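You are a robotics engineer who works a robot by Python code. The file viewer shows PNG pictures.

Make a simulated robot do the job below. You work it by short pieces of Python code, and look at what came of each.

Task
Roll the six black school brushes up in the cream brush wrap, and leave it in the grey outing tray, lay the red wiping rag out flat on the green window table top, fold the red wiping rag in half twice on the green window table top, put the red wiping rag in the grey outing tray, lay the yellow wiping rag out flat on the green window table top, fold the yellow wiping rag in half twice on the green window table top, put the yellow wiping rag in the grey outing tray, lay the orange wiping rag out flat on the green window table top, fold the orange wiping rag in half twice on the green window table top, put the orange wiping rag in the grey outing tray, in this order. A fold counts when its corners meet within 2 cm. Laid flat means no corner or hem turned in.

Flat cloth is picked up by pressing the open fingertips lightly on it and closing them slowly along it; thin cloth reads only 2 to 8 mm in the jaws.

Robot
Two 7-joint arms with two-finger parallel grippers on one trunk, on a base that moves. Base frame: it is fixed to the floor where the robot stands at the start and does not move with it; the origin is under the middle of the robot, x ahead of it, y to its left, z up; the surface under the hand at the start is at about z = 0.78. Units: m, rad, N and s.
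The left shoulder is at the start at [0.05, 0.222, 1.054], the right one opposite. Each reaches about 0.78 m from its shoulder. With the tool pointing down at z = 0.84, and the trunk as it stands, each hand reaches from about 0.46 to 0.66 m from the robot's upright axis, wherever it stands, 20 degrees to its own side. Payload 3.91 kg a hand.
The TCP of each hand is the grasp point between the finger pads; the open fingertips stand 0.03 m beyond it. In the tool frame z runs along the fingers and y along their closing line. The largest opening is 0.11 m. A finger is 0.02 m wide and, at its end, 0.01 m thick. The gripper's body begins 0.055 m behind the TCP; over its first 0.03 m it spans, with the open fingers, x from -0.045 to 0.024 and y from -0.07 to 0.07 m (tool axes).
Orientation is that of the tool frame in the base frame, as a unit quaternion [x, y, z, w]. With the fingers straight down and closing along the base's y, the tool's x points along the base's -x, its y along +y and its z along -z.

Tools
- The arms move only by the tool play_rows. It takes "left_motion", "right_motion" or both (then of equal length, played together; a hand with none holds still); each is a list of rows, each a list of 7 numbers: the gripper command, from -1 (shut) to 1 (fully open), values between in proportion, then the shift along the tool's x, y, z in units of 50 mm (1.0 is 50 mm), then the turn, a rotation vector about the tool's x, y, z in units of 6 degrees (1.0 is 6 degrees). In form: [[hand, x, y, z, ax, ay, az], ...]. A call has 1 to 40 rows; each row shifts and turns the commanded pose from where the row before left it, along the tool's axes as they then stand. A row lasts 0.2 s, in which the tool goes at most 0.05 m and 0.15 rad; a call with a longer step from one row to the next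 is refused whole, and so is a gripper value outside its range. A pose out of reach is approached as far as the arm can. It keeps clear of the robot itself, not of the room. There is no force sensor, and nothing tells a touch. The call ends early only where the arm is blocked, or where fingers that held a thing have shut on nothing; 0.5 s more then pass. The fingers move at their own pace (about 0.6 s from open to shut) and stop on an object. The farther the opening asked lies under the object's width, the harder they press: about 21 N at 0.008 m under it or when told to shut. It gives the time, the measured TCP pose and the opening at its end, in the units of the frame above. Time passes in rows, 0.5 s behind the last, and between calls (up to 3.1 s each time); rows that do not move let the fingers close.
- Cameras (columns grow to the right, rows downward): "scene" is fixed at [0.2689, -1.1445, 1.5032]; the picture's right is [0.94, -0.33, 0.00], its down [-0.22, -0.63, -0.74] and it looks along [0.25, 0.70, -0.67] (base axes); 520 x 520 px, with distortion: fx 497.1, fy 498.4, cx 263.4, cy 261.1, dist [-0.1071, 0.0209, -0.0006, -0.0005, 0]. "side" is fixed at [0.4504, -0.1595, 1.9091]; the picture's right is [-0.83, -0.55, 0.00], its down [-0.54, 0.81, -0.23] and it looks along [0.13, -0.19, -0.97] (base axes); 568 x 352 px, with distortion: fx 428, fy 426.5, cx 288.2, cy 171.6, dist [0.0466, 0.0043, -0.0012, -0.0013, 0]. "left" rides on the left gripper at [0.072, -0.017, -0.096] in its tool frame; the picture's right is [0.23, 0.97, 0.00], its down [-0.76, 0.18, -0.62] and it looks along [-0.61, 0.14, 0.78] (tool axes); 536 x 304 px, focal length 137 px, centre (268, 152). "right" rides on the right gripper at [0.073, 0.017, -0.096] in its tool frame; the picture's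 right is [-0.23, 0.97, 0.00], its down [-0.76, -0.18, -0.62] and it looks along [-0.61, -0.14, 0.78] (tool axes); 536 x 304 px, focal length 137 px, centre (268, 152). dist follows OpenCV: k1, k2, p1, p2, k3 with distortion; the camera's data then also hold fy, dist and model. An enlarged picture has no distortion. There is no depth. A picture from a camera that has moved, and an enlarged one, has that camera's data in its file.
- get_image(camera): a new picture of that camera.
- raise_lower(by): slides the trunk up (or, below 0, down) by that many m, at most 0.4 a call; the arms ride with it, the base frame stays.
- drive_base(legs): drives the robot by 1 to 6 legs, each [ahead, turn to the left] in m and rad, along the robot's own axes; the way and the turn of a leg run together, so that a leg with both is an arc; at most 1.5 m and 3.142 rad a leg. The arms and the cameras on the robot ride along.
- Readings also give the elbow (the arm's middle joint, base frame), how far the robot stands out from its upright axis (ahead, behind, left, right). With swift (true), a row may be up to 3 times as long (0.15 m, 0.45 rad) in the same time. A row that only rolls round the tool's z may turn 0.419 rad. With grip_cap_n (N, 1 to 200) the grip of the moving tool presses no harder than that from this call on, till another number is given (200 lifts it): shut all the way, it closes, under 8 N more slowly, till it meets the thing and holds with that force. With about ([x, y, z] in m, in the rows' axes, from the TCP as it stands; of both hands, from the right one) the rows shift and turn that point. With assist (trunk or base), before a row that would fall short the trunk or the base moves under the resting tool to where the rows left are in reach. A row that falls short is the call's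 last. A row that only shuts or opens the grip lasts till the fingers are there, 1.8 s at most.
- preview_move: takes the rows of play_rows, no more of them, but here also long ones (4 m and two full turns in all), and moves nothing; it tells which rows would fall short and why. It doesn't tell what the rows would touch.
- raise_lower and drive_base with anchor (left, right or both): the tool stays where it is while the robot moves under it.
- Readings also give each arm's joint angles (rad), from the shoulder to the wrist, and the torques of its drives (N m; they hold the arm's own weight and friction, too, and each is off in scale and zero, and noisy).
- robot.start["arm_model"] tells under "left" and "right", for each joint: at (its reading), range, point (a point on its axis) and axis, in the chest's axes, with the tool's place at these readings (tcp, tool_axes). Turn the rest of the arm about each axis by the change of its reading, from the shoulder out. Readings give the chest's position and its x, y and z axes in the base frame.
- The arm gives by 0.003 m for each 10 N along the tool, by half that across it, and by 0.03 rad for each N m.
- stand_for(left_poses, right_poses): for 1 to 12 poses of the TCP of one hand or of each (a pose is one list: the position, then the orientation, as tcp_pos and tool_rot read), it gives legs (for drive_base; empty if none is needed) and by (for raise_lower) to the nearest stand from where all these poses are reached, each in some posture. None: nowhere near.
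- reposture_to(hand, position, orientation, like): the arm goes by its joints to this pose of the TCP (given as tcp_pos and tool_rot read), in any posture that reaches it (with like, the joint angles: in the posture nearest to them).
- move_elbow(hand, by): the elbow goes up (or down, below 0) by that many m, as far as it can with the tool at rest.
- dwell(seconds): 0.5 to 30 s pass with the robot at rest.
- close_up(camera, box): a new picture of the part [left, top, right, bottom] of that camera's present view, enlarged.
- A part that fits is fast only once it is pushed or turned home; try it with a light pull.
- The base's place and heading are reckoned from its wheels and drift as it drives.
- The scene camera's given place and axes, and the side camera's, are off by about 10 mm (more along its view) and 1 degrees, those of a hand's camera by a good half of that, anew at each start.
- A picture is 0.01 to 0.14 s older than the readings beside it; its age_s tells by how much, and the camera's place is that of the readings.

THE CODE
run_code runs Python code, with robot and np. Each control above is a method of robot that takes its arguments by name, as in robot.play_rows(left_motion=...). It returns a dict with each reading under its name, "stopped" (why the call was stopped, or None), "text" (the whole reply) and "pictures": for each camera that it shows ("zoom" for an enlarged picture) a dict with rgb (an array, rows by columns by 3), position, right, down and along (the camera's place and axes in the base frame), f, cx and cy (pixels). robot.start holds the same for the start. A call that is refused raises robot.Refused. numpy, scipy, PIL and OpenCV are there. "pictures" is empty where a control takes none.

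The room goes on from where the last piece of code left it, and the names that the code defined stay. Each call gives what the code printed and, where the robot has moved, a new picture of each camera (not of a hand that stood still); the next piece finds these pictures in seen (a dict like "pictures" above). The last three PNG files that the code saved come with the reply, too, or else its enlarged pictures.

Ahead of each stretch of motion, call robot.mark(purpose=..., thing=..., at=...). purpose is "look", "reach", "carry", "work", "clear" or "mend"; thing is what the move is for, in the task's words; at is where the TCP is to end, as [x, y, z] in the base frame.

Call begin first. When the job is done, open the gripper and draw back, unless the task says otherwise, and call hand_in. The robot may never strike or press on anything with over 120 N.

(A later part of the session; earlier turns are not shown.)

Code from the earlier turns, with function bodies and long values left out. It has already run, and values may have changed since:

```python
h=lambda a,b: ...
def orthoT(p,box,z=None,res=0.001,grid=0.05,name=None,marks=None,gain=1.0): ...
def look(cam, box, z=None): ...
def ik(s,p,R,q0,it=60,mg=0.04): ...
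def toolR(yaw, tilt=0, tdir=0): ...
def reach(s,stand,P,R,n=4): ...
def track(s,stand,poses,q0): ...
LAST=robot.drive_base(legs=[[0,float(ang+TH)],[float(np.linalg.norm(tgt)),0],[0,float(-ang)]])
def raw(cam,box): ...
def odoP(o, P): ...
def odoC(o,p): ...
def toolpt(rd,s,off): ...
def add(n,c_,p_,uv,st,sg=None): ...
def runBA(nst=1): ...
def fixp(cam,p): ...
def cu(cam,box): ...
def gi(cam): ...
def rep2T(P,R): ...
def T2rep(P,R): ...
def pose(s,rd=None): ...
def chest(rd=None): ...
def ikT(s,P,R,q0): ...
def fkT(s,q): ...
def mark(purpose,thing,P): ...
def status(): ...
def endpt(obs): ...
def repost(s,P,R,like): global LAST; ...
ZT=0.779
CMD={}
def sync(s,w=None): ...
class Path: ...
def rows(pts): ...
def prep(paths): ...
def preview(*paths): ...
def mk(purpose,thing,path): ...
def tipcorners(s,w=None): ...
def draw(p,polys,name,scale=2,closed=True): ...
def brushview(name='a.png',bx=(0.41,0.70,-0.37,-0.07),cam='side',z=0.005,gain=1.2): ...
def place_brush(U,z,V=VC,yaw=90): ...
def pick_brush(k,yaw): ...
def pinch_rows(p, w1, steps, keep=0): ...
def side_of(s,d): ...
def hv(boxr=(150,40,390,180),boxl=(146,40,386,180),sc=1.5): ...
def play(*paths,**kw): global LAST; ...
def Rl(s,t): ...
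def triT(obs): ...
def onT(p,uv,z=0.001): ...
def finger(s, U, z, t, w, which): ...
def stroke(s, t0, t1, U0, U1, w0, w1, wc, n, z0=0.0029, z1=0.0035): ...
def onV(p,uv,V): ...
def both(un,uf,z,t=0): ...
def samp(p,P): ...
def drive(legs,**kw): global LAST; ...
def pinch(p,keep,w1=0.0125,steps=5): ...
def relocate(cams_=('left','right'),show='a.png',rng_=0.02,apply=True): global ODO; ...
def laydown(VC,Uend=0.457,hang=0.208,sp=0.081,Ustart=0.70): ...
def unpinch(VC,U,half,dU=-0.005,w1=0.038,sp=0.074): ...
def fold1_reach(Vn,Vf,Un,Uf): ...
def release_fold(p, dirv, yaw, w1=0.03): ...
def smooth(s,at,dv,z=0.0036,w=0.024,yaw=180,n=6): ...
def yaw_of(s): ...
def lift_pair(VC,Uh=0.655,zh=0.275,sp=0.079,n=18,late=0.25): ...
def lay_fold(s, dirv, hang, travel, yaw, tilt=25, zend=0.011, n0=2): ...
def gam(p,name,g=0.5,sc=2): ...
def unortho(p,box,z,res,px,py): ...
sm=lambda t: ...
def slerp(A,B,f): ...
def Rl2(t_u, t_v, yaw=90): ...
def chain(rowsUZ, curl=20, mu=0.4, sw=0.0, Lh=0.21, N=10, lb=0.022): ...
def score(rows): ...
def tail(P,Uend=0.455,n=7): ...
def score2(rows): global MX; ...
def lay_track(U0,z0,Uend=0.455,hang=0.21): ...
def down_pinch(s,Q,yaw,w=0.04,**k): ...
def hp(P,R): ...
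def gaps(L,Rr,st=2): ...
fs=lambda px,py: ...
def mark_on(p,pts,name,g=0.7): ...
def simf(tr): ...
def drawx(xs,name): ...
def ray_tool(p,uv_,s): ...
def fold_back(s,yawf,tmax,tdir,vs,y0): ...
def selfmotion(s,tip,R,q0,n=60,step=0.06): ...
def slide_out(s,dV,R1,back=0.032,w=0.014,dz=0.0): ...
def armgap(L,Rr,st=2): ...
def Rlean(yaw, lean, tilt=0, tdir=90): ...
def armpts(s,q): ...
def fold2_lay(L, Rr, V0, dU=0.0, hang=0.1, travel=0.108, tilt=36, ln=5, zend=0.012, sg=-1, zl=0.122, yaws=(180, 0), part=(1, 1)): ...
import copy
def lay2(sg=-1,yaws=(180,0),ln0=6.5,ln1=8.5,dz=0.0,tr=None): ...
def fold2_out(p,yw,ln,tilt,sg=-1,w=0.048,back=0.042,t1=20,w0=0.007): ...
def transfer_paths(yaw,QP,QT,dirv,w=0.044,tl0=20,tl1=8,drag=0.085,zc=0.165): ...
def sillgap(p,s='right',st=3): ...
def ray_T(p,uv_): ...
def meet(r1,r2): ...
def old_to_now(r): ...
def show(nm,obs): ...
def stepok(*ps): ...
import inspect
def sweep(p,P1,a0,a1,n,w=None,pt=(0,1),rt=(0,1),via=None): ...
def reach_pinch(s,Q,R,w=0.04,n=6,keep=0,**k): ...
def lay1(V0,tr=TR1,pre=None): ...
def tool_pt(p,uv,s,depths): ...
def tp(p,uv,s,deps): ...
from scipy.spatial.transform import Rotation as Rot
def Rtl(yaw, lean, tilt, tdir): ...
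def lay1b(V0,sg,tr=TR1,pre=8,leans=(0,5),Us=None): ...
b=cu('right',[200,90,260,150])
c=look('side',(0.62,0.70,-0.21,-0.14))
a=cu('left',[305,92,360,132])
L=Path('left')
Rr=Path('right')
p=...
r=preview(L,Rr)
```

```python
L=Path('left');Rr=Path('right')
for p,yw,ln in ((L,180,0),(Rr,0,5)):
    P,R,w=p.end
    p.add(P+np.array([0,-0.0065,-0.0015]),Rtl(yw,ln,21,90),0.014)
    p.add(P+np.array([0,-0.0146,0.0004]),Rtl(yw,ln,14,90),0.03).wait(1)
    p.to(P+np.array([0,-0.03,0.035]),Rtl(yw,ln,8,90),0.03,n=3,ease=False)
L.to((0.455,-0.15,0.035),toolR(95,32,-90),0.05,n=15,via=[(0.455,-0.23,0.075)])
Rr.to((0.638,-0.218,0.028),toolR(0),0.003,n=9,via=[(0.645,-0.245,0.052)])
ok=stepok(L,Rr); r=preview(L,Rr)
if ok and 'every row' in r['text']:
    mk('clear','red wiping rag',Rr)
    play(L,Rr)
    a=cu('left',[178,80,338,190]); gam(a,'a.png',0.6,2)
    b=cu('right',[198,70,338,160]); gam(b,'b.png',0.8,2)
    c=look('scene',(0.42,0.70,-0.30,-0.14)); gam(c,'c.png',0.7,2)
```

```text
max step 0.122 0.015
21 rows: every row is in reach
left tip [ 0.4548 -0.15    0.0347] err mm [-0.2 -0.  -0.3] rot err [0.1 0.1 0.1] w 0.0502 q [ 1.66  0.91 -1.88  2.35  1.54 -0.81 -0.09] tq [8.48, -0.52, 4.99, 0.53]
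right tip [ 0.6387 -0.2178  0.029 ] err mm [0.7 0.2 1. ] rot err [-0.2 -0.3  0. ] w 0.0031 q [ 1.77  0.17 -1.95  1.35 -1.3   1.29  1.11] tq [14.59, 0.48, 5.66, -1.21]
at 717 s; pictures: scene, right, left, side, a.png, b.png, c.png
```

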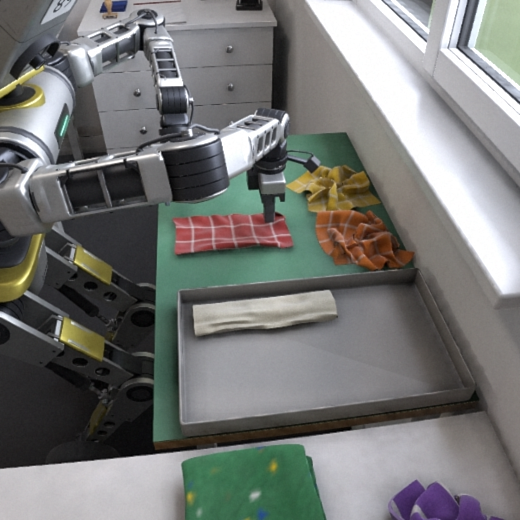

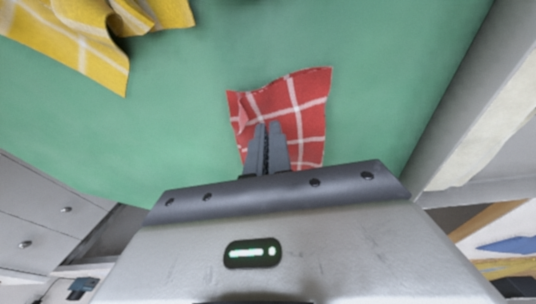

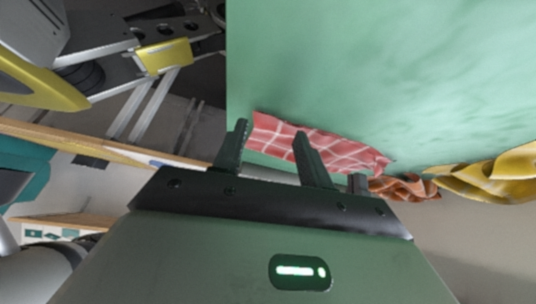

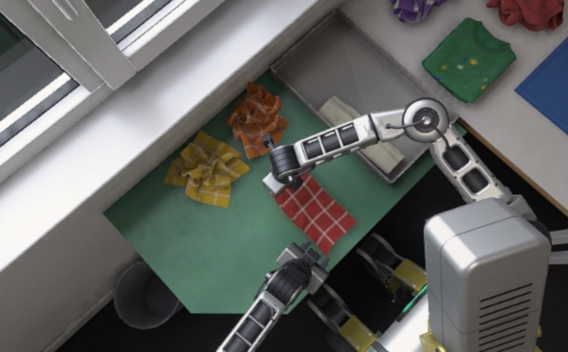

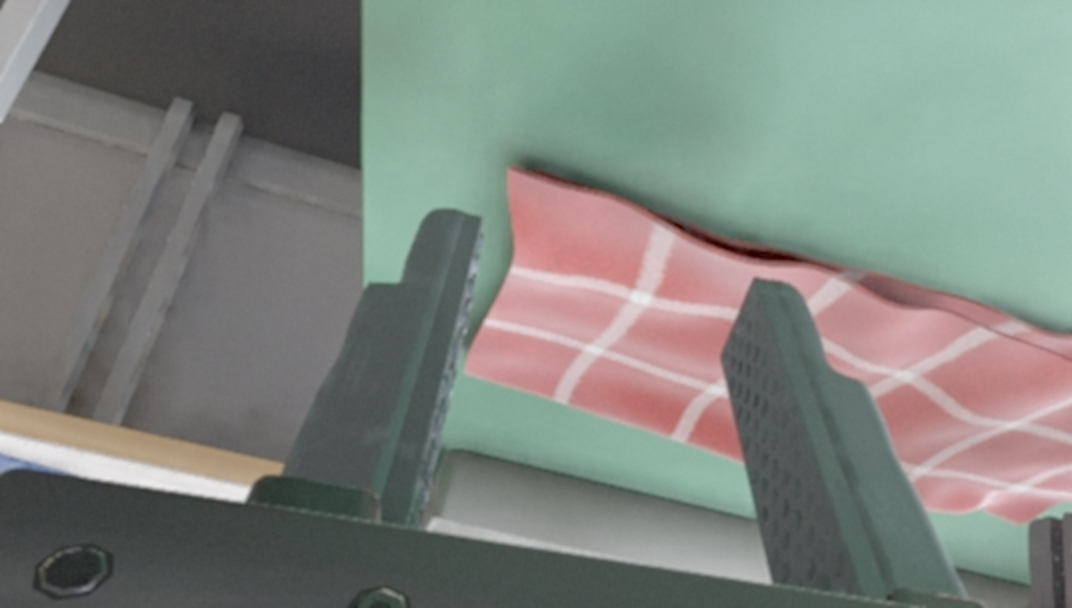

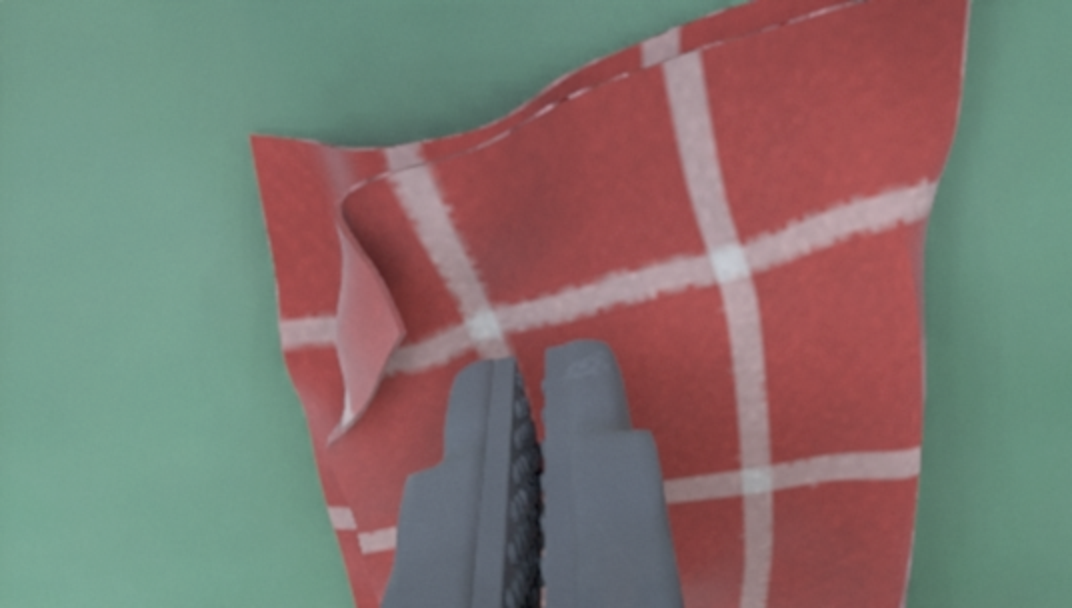

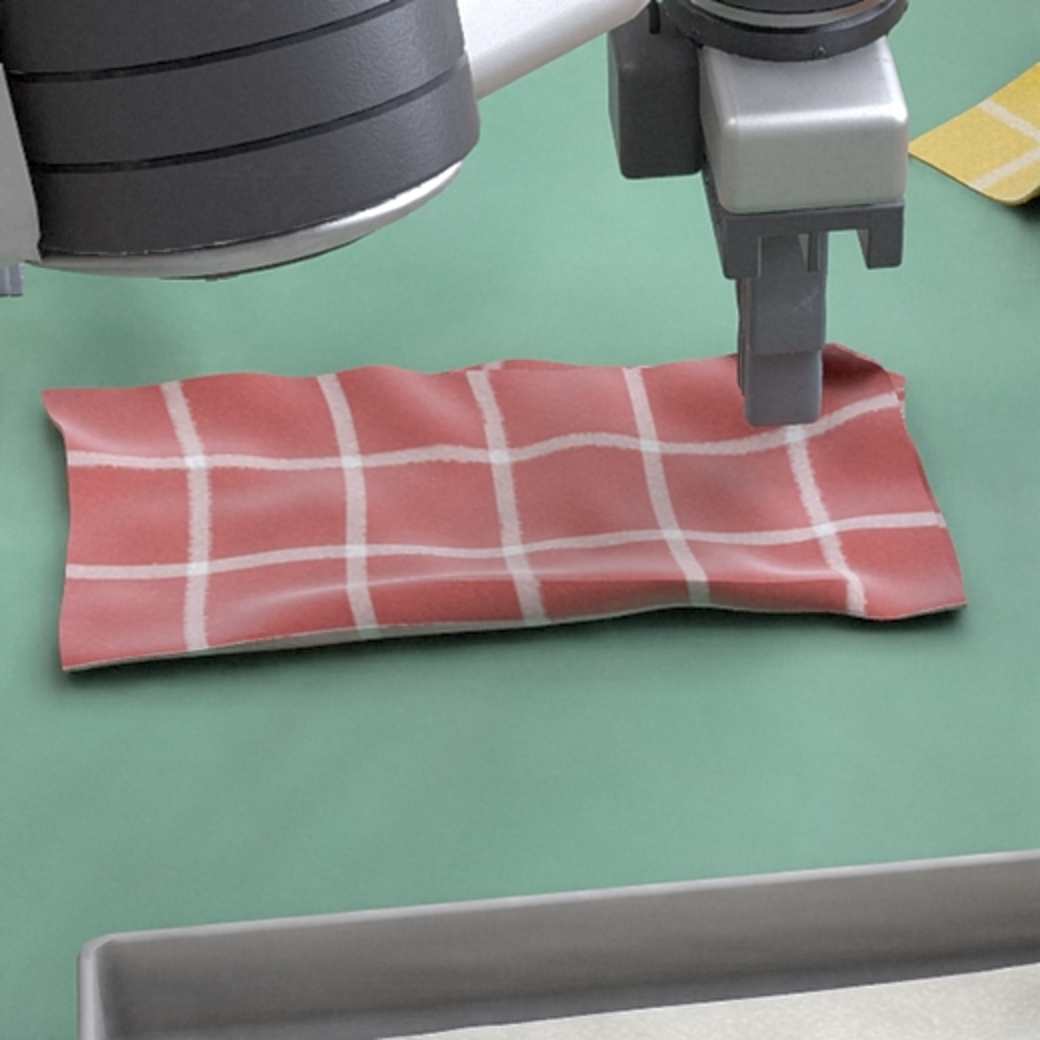

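```python
a=cu('left',[243,100,293,135]); gam(a,'a.png',0.45,2)
a2=cu('left',[350,135,410,180]); gam(a2,'a2.png',0.6,2)
print('tip',triT([(b,h(403,335)),(c,h(833,345))]))
print(onT(b,h(253,136),0.002),onT(b,h(345,205),0.012),onT(b,h(330,443),0.006),onT(b,h(485,328),0.006))
```

```text
tip (array([ 0.6569, -0.1998,  0.0327]), array([0., 0.]))
[ 0.6823 -0.1788  0.002 ] [ 0.6713 -0.1923  0.012 ] [ 0.6271 -0.1719  0.006 ] [ 0.6437 -0.2076  0.006 ]
at 717 s; pictures: a.png, a2.png
```

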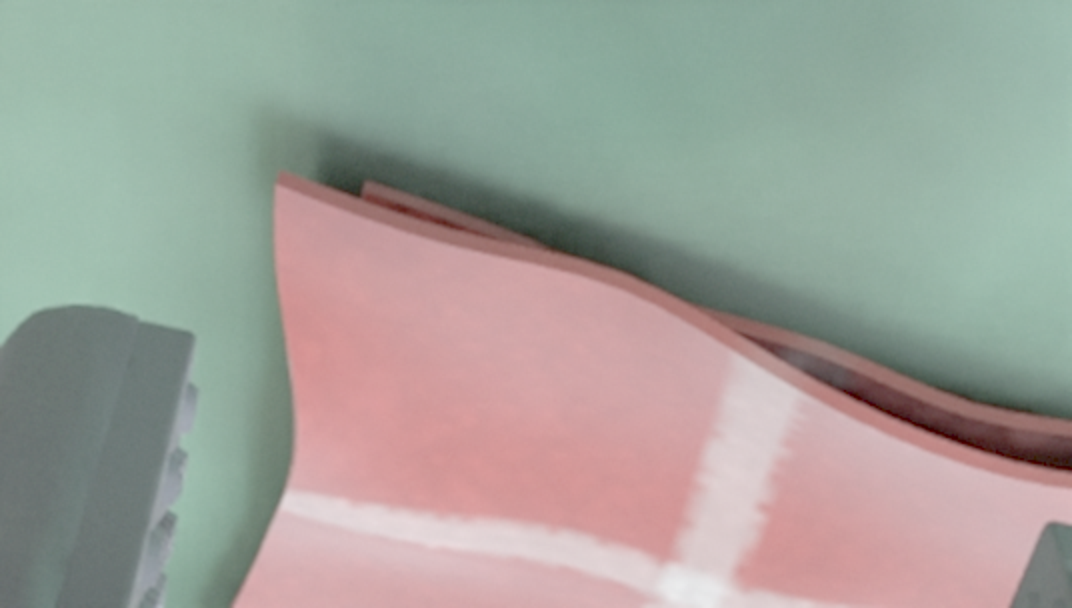

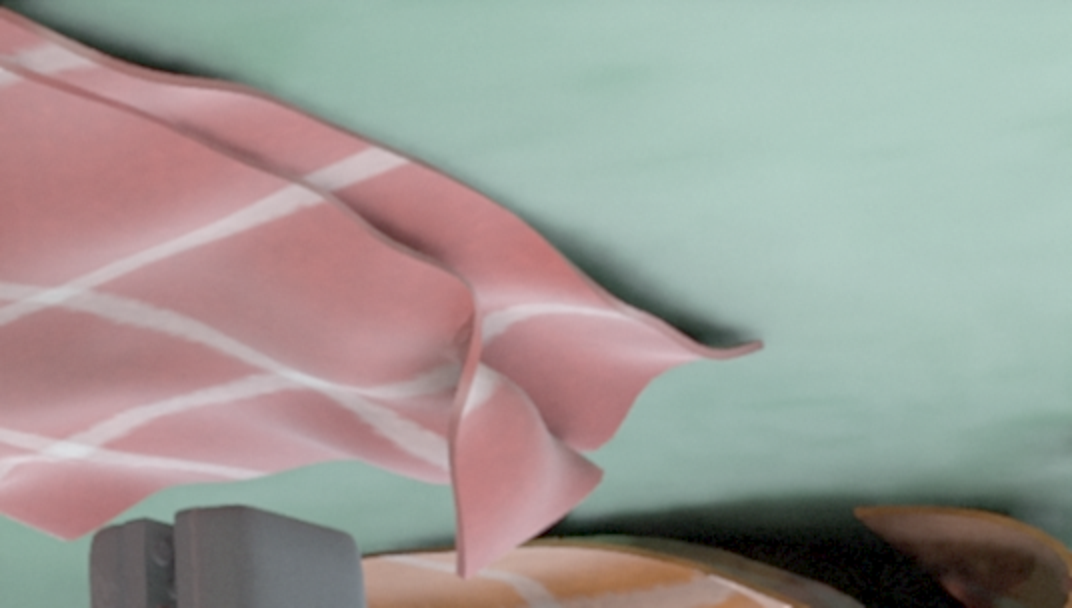

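```python
Rr=Path('right')
for q in [(0.644,-0.213,0.025),(0.651,-0.204,0.022),(0.657,-0.195,0.019),(0.662,-0.188,0.014),(0.665,-0.183,0.008),(0.666,-0.182,0.0035)]:
    Rr.add(np.array(q),toolR(0),0.003)
Rr.wait(4)
Rr.to((0.655,-0.20,0.05),toolR(-10),0.02,n=5,via=[(0.666,-0.182,0.025)],wt=(0.5,1))
ok=stepok(Rr); r=preview(Rr); armgap(Path('left'),Rr,3)
if ok and 'every row' in r['text']:
    mk('work','red wiping rag',Rr)
    play(Rr)
    a2=cu('left',[340,130,410,180]); gam(a2,'a2.png',0.6,2)
    b=cu('right',[208,60,348,160]); gam(b,'b.png',0.8,2)
    c=look('scene',(0.42,0.70,-0.30,-0.14)); gam(c,'c.png',0.7,2)
```

```text
max step 0.035 0.014
15 rows: every row is in reach
(0, 96, (0.12)) (3, 104, (0.12)) (6, 105, (0.12)) (9, 105, (0.12)) (12, 105, (0.12)) (15, 105, (0.12))
[ 1.66  0.91 -1.88  2.35  1.54 -0.81 -0.1 ] [ 1.79  0.09 -1.93  1.21 -1.24  1.34  1.22]
right tip [ 0.6558 -0.1995  0.0509] err mm [0.8 0.5 0.9] rot err [ 0.  -0.2  0.2] w 0.0201 q [ 1.78  0.09 -1.92  1.21 -1.25  1.35  1.22] tq [15.51, 1.6, 5.2, -0.94]
at 720 s; pictures: scene, right, side, a2.png, b.png, c.png
```

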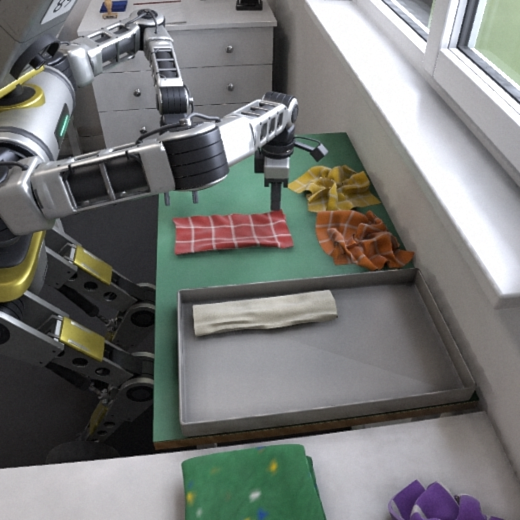

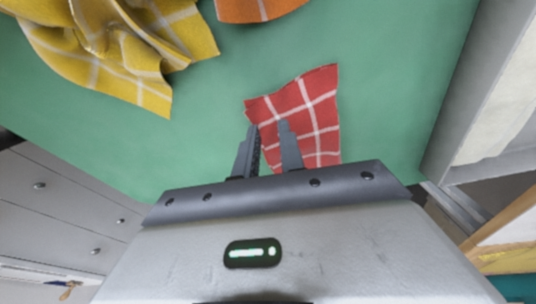

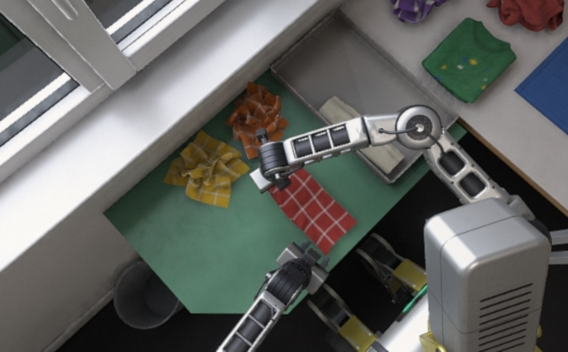

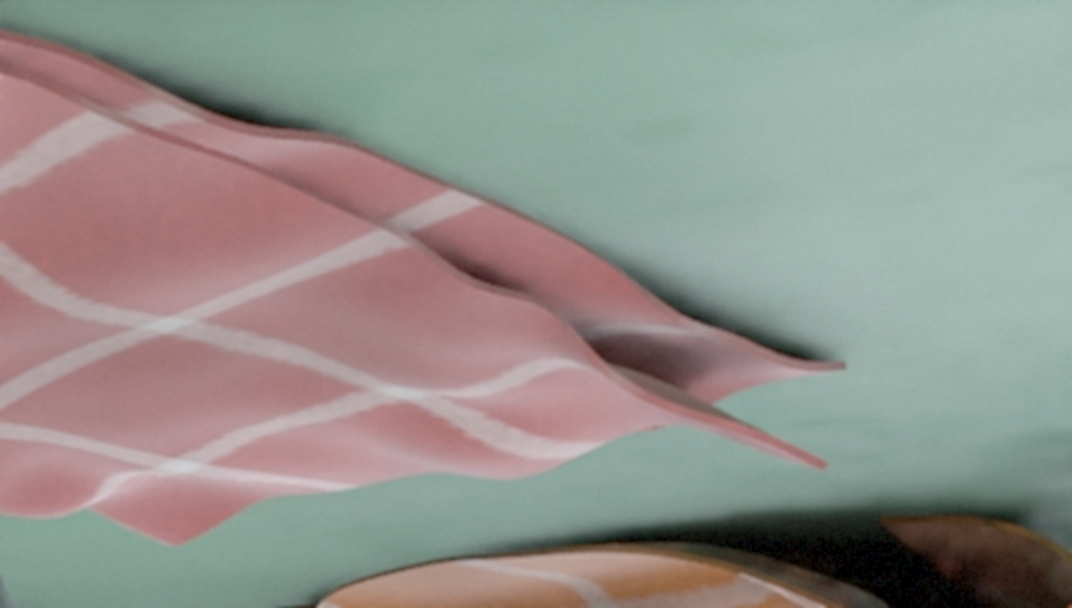

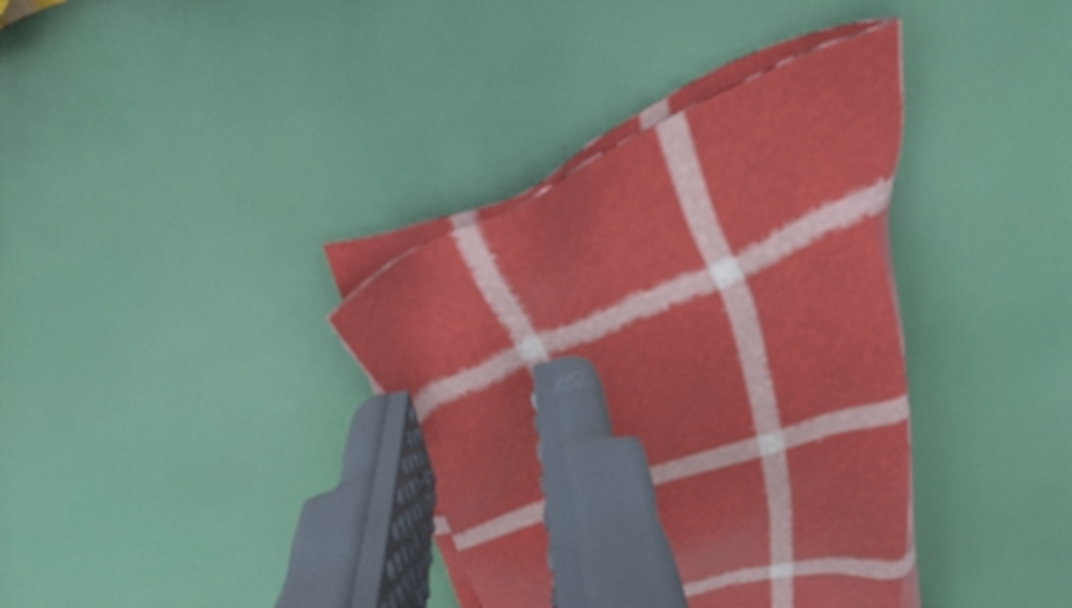

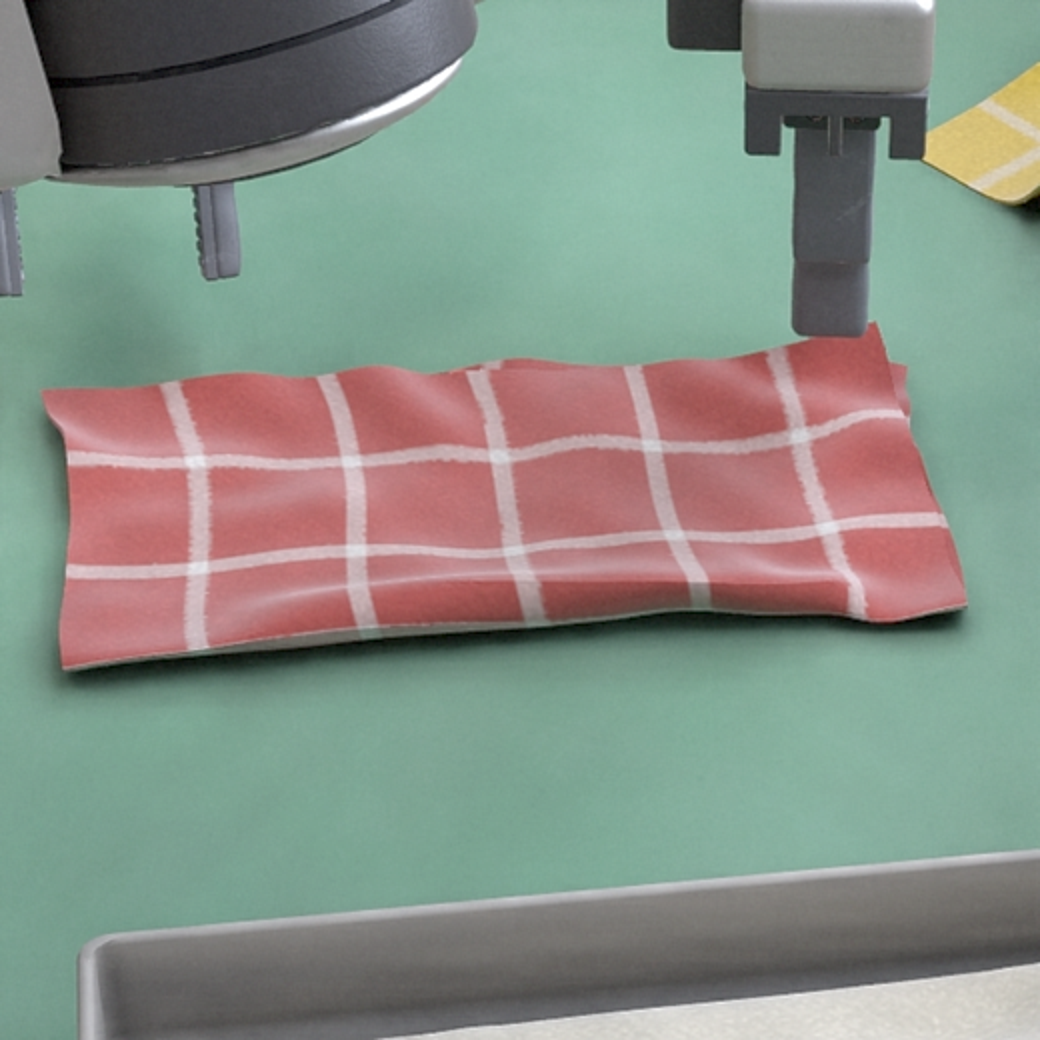

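```python
FT=triT([(b,h(330,317)),(c,h(875,323)),(a2,h(826,466))]);FBo=triT([(b,h(325,245)),(c,h(906,366)),(a2,h(844,366))])
print(FT,FBo,np.linalg.norm(FT[0]-FBo[0]))
d=look('side',(0.42,0.70,-0.30,-0.14)); gam(d,'d.png',0.7,2)
orthoT(d,(0.41,0.71,-0.31,-0.13),z=ZT+0.004,res=0.0004,grid=0.02,name='e.png')
orthoT(c,(0.41,0.71,-0.31,-0.13),z=ZT+0.004,res=0.0004,grid=0.02,name='f.png')
```

```text
(array([ 0.674 , -0.1721,  0.0179]), array([0.0004, 0.0002, 0.0006])) (array([ 0.6835, -0.1734,  0.0016]), array([0.0004, 0.0002, 0.0003])) 0.018911107846977106
at 720 s; pictures: d.png, e.png, f.png
```

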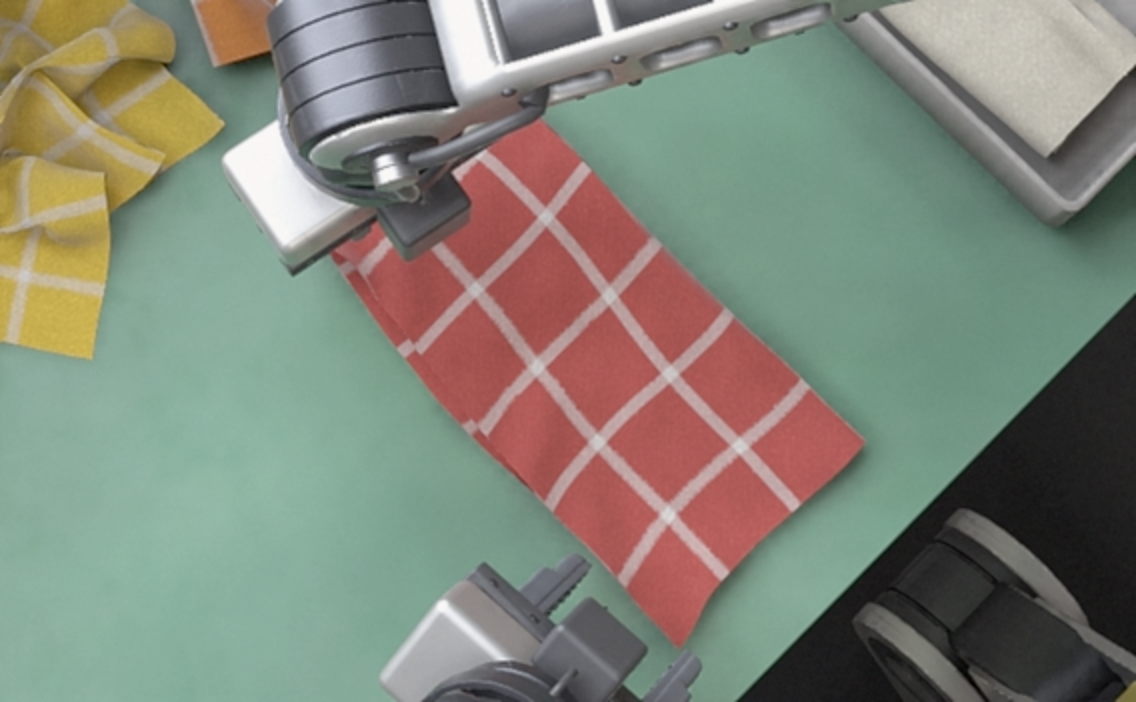

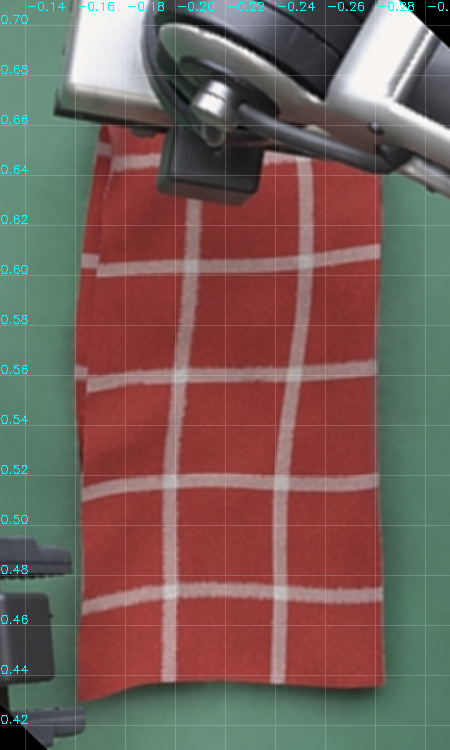

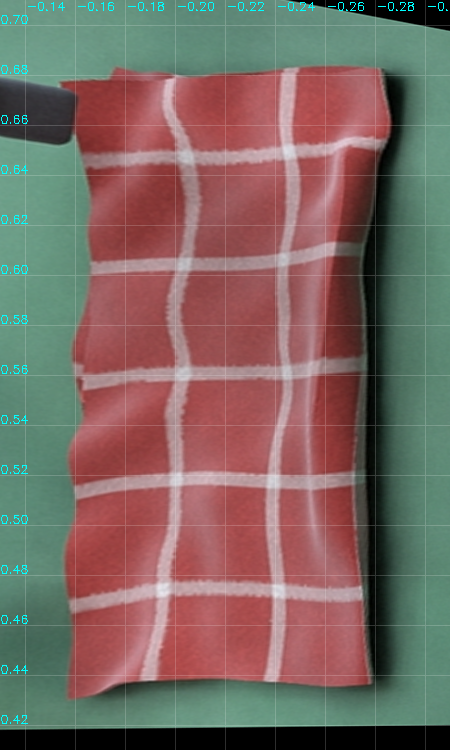

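```python
am=robot.start['arm_model']['right']
print([ (j['range']) for j in am['joints']] if 'joints' in am else am.keys())
print({k:v for k,v in LAST.items() if 'stand' in k or 'out' in k or 'chest' in k})
def bodyclear(P,R):
    # least gap between gripper body/camera and the table slab (U>=0.397, z<=0)
    pts=[(x,y,z) for x in (-0.045,0.024) for y in np.linspace(-0.07,0.07,15) for z in (-0.085,-0.115,-0.15)]
    pts+=[(0.073+dx,0.017+dy,-0.126+dz) for dx in(-.02,.025) for dy in(-.02,.02) for dz in(-.03,.01)]
    X=P+np.array(pts)@R.T
    du=0.397-X[:,0]; dz=X[:,2]
    return np.where((du>0)&(dz>0),np.hypot(du,dz),np.maximum(du,dz)).min()
rng=np.random.default_rng(0)
seeds=[np.array(LAST['right_joint angles']),np.array([1.5,0.7,-1.6,2.0,-0.7,0.3,-1.0]),np.array([1.2,1.0,-1.5,2.2,-1.5,0.5,1.0]),np.array([0.5,0.6,-0.8,2.0,-1.5,1.0,0.5]),np.array([0.3,0.4,-0.3,1.8,0.5,-1.0,0.0]),np.array([1.0,0.8,-1.2,2.0,1.5,-0.8,1.0])]
def tryik(P,R,dU=0,dz=0):
    out=[]
    for q0 in seeds:
        q,ok=ikT('right',P+np.array([dU,0,ZT-dz])-R[:,2]*0.03,R,q0)
        if ok: out.append(q)
    return out
for dU,dz in ((0,0),(0,0.15),(0.12,0),(0.22,0)):
  for phi in (-70,-45,0,45,70):
    for t in (45,60,75):
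      row=[]
      for side in (90,-90):
        for V in (-0.35,-0.25,-0.15):
            R=toolR(phi+side,t,phi);P=np.array([0.386,V,0.0])
            o=tryik(P,R,dU,dz)
            if o: row.append((side,V,len(o),int(bodyclear(P,R)*1000),round(min(abs(q[5]) for q in o),2)))
      if row: print(dU,dz,phi,t,row)
```

```text
)), (-90, -0.25, 3, 92, np.float64(1.37)), (-90, -0.15, 3, 92, np.float64(1.52))]
0 0.15 0 60 [(90, -0.35, 3, 94, np.float64(0.01)), (90, -0.25, 3, 94, np.float64(0.59)), (-90, -0.35, 5, 94, np.float64(0.01)), (-90, -0.25, 3, 94, np.float64(1.1)), (-90, -0.15, 2, 94, np.float64(1.29))]
0 0.15 0 75 [(90, -0.35, 3, 95, np.float64(0.49)), (90, -0.25, 2, 95, np.float64(0.54)), (90, -0.15, 2, 95, np.float64(0.73)), (-90, -0.35, 5, 95, np.float64(0.45)), (-90, -0.25, 5, 95, np.float64(0.55)), (-90, -0.15, 5, 95, np.float64(0.73))]
0 0.15 45 45 [(90, -0.35, 5, 52, np.float64(0.49)), (90, -0.25, 5, 52, np.float64(0.81)), (90, -0.15, 3, 52, np.float64(0.78)), (-90, -0.35, 6, 58, np.float64(0.45)), (-90, -0.25, 6, 58, np.float64(0.77)), (-90, -0.15, 3, 58, np.float64(0.99))]
0 0.15 45 60 [(90, -0.35, 5, 44, np.float64(0.0)), (90, -0.25, 5, 44, np.float64(0.26)), (90, -0.15, 5, 44, np.float64(0.4)), (-90, -0.35, 6, 36, np.float64(0.0)), (-90, -0.25, 6, 36, np.float64(0.26)), (-90, -0.15, 6, 36, np.float64(0.39))]
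0 0.15 45 75 [(90, -0.35, 5, 40, np.float64(0.44)), (90, -0.25, 5, 40, np.float64(0.21)), (90, -0.15, 5, 40, np.float64(0.09)), (-90, -0.35, 6, 27, np.float64(0.44)), (-90, -0.25, 6, 27, np.float64(0.22)), (-90, -0.15, 6, 27, np.float64(0.09))]
0 0.15 70 45 [(90, -0.35, 6, 12, np.float64(0.17)), (90, -0.25, 6, 12, np.float64(0.55)), (90, -0.15, 6, 12, np.float64(0.79)), (-90, -0.35, 6, 28, np.float64(0.17)), (-90, -0.25, 6, 28, np.float64(0.51)), (-90, -0.15, 6, 28, np.float64(0.76))]
0 0.15 70 60 [(90, -0.35, 4, 2, np.float64(0.24)), (90, -0.25, 6, 2, np.float64(0.1)), (90, -0.15, 5, 2, np.float64(0.36)), (-90, -0.35, 6, 21, np.float64(0.23)), (-90, -0.25, 6, 21, np.float64(0.1)), (-90, -0.15, 6, 21, np.float64(0.35))]
0 0.15 70 75 [(90, -0.35, 4, 0, np.float64(0.64)), (90, -0.25, 5, 0, np.float64(0.34)), (90, -0.15, 5, 0, np.float64(0.1)), (-90, -0.35, 6, -5, np.float64(0.61)), (-90, -0.25, 6, -5, np.float64(0.33)), (-90, -0.15, 6, -5, np.float64(0.09))]
0.12 0 -70 45 [(90, -0.35, 4, 28, np.float64(1.16)), (90, -0.25, 4, 28, np.float64(1.52)), (-90, -0.35, 2, 12, np.float64(1.77)), (-90, -0.25, 2, 12, np.float64(1.75))]
0.12 0 -70 60 [(90, -0.35, 6, 21, np.float64(1.55)), (-90, -0.35, 3, 2, np.float64(1.89))]
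0.12 0 -70 75 [(90, -0.35, 6, 18, np.float64(1.86)), (-90, -0.35, 5, 0, np.float64(1.86))]
0.12 0 -45 45 [(90, -0.35, 6, 64, np.float64(1.07)), (90, -0.25, 4, 64, np.float64(1.4)), (-90, -0.35, 3, 52, np.float64(1.77)), (-90, -0.25, 2, 52, np.float64(1.69))]
0.12 0 -45 60 [(90, -0.35, 6, 57, np.float64(1.42)), (90, -0.25, 6, 57, np.float64(1.79)), (-90, -0.35, 3, 44, np.float64(1.94)), (-90, -0.25, 3, 44, np.float64(1.96))]
0.12 0 -45 75 [(90, -0.35, 6, 34, np.float64(1.23)), (90, -0.25, 2, 34, np.float64(1.65)), (-90, -0.35, 3, 40, np.float64(1.81)), (-90, -0.25, 4, 40, np.float64(1.65))]
0.12 0 0 45 [(90, -0.25, 6, 92, np.float64(1.13)), (90, -0.15, 6, 92, np.float64(1.33)), (-90, -0.25, 3, 92, np.float64(1.83)), (-90, -0.15, 3, 92, np.float64(1.79))]
0.12 0 0 60 [(90, -0.25, 6, 94, np.float64(0.8)), (90, -0.15, 6, 94, np.float64(1.04)), (-90, -0.25, 3, 94, np.float64(1.67)), (-90, -0.15, 3, 94, np.float64(1.77))]
0.12 0 0 75 [(90, -0.35, 3, 95, np.float64(0.29)), (90, -0.25, 2, 95, np.float64(0.31)), (90, -0.15, 2, 95, np.float64(0.65)), (-90, -0.35, 3, 95, np.float64(1.1)), (-90, -0.25, 2, 95, np.float64(1.33)), (-90, -0.15, 2, 95, np.float64(1.48))]
0.12 0 45 45 [(90, -0.25, 6, 52, np.float64(0.84)), (90, -0.15, 6, 52, np.float64(0.84)), (-90, -0.25, 6, 58, np.float64(0.9)), (-90, -0.15, 6, 58, np.float64(1.11))]
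0.12 0 45 60 [(90, -0.35, 6, 44, np.float64(0.36)), (90, -0.25, 6, 44, np.float64(0.79)), (90, -0.15, 3, 44, np.float64(1.06)), (-90, -0.35, 6, 36, np.float64(0.36)), (-90, -0.25, 6, 36, np.float64(0.8)), (-90, -0.15, 3, 36, np.float64(1.06))]
0.12 0 45 75 [(90, -0.35, 5, 40, np.float64(0.03)), (90, -0.25, 5, 40, np.float64(0.37)), (90, -0.15, 5, 40, np.float64(0.6)), (-90, -0.35, 6, 27, np.float64(0.03)), (-90, -0.25, 6, 27, np.float64(0.38)), (-90, -0.15, 6, 27, np.float64(0.63))]
0.12 0 70 45 [(90, -0.35, 6, 12, np.float64(0.3)), (90, -0.25, 6, 12, np.float64(0.26)), (90, -0.15, 6, 12, np.float64(0.44)), (-90, -0.35, 6, 28, np.float64(0.3)), (-90, -0.25, 6, 28, np.float64(0.25)), (-90, -0.15, 6, 28, np.float64(0.43))]
0.12 0 70 60 [(90, -0.35, 5, 2, np.float64(0.32)), (90, -0.25, 6, 2, np.float64(0.16)), (90, -0.15, 6, 2, np.float64(0.46)), (-90, -0.35, 6, 21, np.float64(0.24)), (-90, -0.25, 6, 21, np.float64(0.14)), (-90, -0.15, 6, 21, np.float64(0.43))]
0.12 0 70 75 [(90, -0.35, 6, 0, np.float64(0.48)), (90, -0.25, 6, 0, np.float64(0.11)), (90, -0.15, 6, 0, np.float64(0.2)), (-90, -0.35, 6, -5, np.float64(0.46)), (-90, -0.25, 6, -5, np.float64(0.11)), (-90, -0.15, 6, -5, np.float64(0.19))]
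0.22 0 -70 45 [(90, -0.35, 4, 28, np.float64(1.33)), (90, -0.25, 4, 28, np.float64(1.5)), (-90, -0.35, 2, 12, np.float64(1.72)), (-90, -0.25, 2, 12, np.float64(1.73))]
0.22 0 -70 60 [(90, -0.35, 6, 21, np.float64(1.62)), (90, -0.25, 4, 21, np.float64(1.91)), (-90, -0.35, 3, 2, np.float64(1.84)), (-90, -0.25, 2, 2, np.float64(1.91))]
0.22 0 -70 75 [(90, -0.35, 4, 18, np.float64(1.88)), (-90, -0.35, 5, 0, np.float64(1.86))]
0.22 0 -45 45 [(90, -0.35, 6, 64, np.float64(1.22)), (90, -0.25, 6, 64, np.float64(1.21)), (90, -0.15, 4, 64, np.float64(1.73)), (-90, -0.35, 3, 52, np.float64(1.64)), (-90, -0.25, 3, 52, np.float64(1.61)), (-90, -0.15, 2, 52, np.float64(1.73))]
0.22 0 -45 60 [(90, -0.35, 6, 57, np.float64(1.47)), (90, -0.25, 6, 57, np.float64(1.62)), (-90, -0.35, 3, 44, np.float64(1.87)), (-90, -0.25, 3, 44, np.float64(1.9))]
0.22 0 -45 75 [(90, -0.35, 6, 34, np.float64(1.28)), (90, -0.25, 2, 34, np.float64(1.67)), (-90, -0.35, 3, 40, np.float64(1.56)), (-90, -0.25, 4, 40, np.float64(1.67))]
0.22 0 0 45 [(90, -0.35, 6, 92, np.float64(1.12)), (90, -0.25, 6, 92, np.float64(1.0)), (90, -0.15, 6, 92, np.float64(0.96)), (-90, -0.35, 3, 92, np.float64(1.4)), (-90, -0.25, 3, 92, np.float64(1.53)), (-90, -0.15, 3, 92, np.float64(1.54))]
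0.22 0 0 60 [(90, -0.35, 3, 94, np.float64(0.99)), (90, -0.25, 6, 94, np.float64(0.99)), (90, -0.15, 6, 94, np.float64(1.15)), (-90, -0.35, 3, 94, np.float64(1.36)), (-90, -0.25, 3, 94, np.float64(1.54)), (-90, -0.15, 3, 94, np.float64(1.62))]
0.22 0 0 75 [(90, -0.35, 3, 95, np.float64(0.51)), (90, -0.25, 3, 95, np.float64(0.52)), (90, -0.15, 6, 95, np.float64(0.77)), (-90, -0.35, 3, 95, np.float64(1.05)), (-90, -0.25, 3, 95, np.float64(1.25)), (-90, -0.15, 3, 95, np.float64(1.36))]
0.22 0 45 45 [(90, -0.35, 6, 52, np.float64(0.3)), (90, -0.25, 6, 52, np.float64(0.51)), (90, -0.15, 6, 52, np.float64(0.53)), (-90, -0.35, 6, 58, np.float64(0.3)), (-90, -0.25, 6, 58, np.float64(0.56)), (-90, -0.15, 6, 58, np.float64(0.73))]
0.22 0 45 60 [(90, -0.35, 6, 44, np.float64(0.26)), (90, -0.25, 6, 44, np.float64(0.62)), (90, -0.15, 3, 44, np.float64(0.84)), (-90, -0.35, 6, 36, np.float64(0.25)), (-90, -0.25, 6, 36, np.float64(0.57)), (-90, -0.15, 3, 36, np.float64(0.79))]
0.22 0 45 75 [(90, -0.35, 6, 40, np.float64(0.03)), (90, -0.25, 5, 40, np.float64(0.35)), (90, -0.15, 5, 40, np.float64(0.54)), (-90, -0.35, 6, 27, np.float64(0.03)), (-90, -0.25, 6, 27, np.float64(0.33)), (-90, -0.15, 6, 27, np.float64(0.54))]
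0.22 0 70 45 [(90, -0.35, 5, 12, np.float64(0.65)), (90, -0.25, 5, 12, np.float64(0.5)), (90, -0.15, 6, 12, np.float64(0.09)), (-90, -0.35, 6, 28, np.float64(0.3)), (-90, -0.25, 6, 28, np.float64(0.05)), (-90, -0.15, 6, 28, np.float64(0.08))]
0.22 0 70 60 [(90, -0.35, 6, 2, np.float64(0.39)), (90, -0.25, 6, 2, np.float64(0.1)), (90, -0.15, 6, 2, np.float64(0.12)), (-90, -0.35, 6, 21, np.float64(0.39)), (-90, -0.25, 6, 21, np.float64(0.1)), (-90, -0.15, 6, 21, np.float64(0.11))]
0.22 0 70 75 [(90, -0.35, 6, 0, np.float64(0.58)), (90, -0.25, 6, 0, np.float64(0.28)), (90, -0.15, 6, 0, np.float64(0.04)), (-90, -0.35, 6, -5, np.float64(0.56)), (-90, -0.25, 6, -5, np.float64(0.27)), (-90, -0.15, 6, -5, np.float64(0.04))]
at 720 s; pictures: none, as the robot has not moved
```

```python
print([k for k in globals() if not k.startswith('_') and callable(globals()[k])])
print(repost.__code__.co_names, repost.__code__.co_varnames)
print(LAST['text'][-900:])
```

```text
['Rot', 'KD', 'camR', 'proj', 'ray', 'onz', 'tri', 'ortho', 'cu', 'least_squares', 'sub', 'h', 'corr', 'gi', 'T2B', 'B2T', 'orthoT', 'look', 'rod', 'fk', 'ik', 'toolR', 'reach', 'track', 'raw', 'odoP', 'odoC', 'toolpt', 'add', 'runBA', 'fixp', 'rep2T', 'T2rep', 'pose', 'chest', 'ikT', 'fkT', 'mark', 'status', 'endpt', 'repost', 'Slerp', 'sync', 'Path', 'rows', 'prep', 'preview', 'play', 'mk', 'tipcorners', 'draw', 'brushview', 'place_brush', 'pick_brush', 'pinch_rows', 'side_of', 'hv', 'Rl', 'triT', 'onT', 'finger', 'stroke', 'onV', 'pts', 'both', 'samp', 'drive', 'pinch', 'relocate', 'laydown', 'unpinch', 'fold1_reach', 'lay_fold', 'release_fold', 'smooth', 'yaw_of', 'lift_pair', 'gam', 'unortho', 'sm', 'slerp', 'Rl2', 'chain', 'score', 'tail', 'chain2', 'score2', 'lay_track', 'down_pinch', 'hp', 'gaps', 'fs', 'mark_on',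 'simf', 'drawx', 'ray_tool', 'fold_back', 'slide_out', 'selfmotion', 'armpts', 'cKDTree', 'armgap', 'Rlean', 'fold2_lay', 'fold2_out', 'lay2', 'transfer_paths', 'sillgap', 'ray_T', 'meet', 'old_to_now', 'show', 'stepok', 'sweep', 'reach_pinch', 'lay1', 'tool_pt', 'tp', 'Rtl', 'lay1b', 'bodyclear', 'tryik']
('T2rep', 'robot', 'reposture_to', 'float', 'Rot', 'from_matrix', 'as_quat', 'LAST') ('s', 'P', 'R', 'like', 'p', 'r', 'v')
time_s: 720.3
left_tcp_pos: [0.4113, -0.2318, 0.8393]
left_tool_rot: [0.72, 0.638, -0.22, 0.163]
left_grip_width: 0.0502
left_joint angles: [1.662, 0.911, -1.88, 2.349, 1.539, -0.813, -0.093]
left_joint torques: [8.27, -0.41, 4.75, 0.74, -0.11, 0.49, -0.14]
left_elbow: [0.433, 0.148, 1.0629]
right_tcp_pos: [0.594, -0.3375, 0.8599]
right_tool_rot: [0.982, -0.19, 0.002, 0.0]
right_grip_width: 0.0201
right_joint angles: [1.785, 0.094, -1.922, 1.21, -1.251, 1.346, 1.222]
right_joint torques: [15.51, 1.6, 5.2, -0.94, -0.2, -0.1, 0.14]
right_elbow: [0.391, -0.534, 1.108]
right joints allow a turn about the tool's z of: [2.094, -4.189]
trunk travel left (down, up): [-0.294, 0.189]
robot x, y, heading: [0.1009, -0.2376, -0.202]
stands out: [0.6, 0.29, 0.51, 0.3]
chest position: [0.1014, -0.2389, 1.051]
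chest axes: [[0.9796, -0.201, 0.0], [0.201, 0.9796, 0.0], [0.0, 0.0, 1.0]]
at 720 s; pictures: none, as the robot has not moved
```

```python
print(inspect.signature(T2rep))
def standq(poses,s='right'):
    L_=[]
    for P,R in poses:
        p,r=T2rep(np.array(P)+np.array([0,0,ZT])-R[:,2]*0.03,R)
        L_.append([float(v) for v in p]+[float(v) for v in Rot.from_matrix(r).as_quat()])
    r=robot.stand_for(**{s+'_poses':L_})
    return r
r=standq([((0.386,-0.25,0),toolR(90,60,0))]); print({k:v for k,v in r.items() if k in('legs','by')}, r['text'][:300])
for phi in (-45,-20,0,20,45,65):
  for t in (45,60):
    row=[]
    for side in (90,-90):
      for V in (-0.33,-0.2):
        r=standq([((0.386,V,0),toolR(phi+side,t,phi))])
        row.append((side,V,np.round(r.get('legs') if r.get('legs') is not None else 9,2).tolist(),r.get('by')))
    print(phi,t,row)
```

```text
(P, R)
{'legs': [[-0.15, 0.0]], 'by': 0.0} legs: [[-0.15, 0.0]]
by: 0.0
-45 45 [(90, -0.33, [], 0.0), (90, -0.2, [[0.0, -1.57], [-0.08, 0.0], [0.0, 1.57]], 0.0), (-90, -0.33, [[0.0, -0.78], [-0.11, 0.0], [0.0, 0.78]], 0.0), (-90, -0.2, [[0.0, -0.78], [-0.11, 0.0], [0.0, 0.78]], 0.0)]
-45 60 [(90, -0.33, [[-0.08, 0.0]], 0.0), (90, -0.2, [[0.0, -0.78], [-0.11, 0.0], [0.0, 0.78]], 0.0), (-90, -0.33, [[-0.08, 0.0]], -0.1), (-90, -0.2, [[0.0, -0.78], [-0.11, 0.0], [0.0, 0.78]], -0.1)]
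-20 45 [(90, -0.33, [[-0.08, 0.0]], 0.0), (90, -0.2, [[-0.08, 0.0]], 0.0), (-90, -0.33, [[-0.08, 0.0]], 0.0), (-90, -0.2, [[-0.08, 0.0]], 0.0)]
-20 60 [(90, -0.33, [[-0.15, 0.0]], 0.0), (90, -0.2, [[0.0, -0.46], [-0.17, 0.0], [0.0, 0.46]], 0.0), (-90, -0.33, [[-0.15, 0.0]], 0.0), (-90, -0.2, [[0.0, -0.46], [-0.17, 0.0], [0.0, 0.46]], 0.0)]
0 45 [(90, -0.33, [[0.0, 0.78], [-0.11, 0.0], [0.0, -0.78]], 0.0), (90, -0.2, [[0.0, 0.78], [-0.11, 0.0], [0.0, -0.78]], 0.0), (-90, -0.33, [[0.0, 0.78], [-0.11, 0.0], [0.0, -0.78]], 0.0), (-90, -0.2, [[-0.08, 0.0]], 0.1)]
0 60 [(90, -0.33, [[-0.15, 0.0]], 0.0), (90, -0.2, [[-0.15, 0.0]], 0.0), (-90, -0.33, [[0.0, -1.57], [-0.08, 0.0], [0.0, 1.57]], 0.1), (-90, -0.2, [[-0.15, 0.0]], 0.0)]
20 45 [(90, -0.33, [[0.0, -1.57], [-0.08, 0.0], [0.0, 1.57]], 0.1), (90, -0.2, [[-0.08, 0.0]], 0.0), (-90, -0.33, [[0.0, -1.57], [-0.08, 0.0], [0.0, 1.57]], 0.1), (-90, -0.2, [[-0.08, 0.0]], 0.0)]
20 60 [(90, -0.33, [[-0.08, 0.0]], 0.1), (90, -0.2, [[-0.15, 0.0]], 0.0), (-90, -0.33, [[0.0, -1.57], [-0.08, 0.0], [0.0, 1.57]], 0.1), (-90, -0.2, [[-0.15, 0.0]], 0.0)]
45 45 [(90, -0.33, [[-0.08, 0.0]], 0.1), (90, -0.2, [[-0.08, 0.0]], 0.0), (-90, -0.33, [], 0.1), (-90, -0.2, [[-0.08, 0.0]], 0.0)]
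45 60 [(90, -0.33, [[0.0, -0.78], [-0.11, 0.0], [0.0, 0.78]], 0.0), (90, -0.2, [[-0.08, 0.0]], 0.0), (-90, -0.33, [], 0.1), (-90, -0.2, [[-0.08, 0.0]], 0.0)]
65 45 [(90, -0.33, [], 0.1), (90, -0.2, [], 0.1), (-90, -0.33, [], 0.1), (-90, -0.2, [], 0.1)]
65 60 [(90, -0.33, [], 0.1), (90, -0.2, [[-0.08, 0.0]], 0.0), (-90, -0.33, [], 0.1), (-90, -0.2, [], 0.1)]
at 720 s; pictures: scene, side
```

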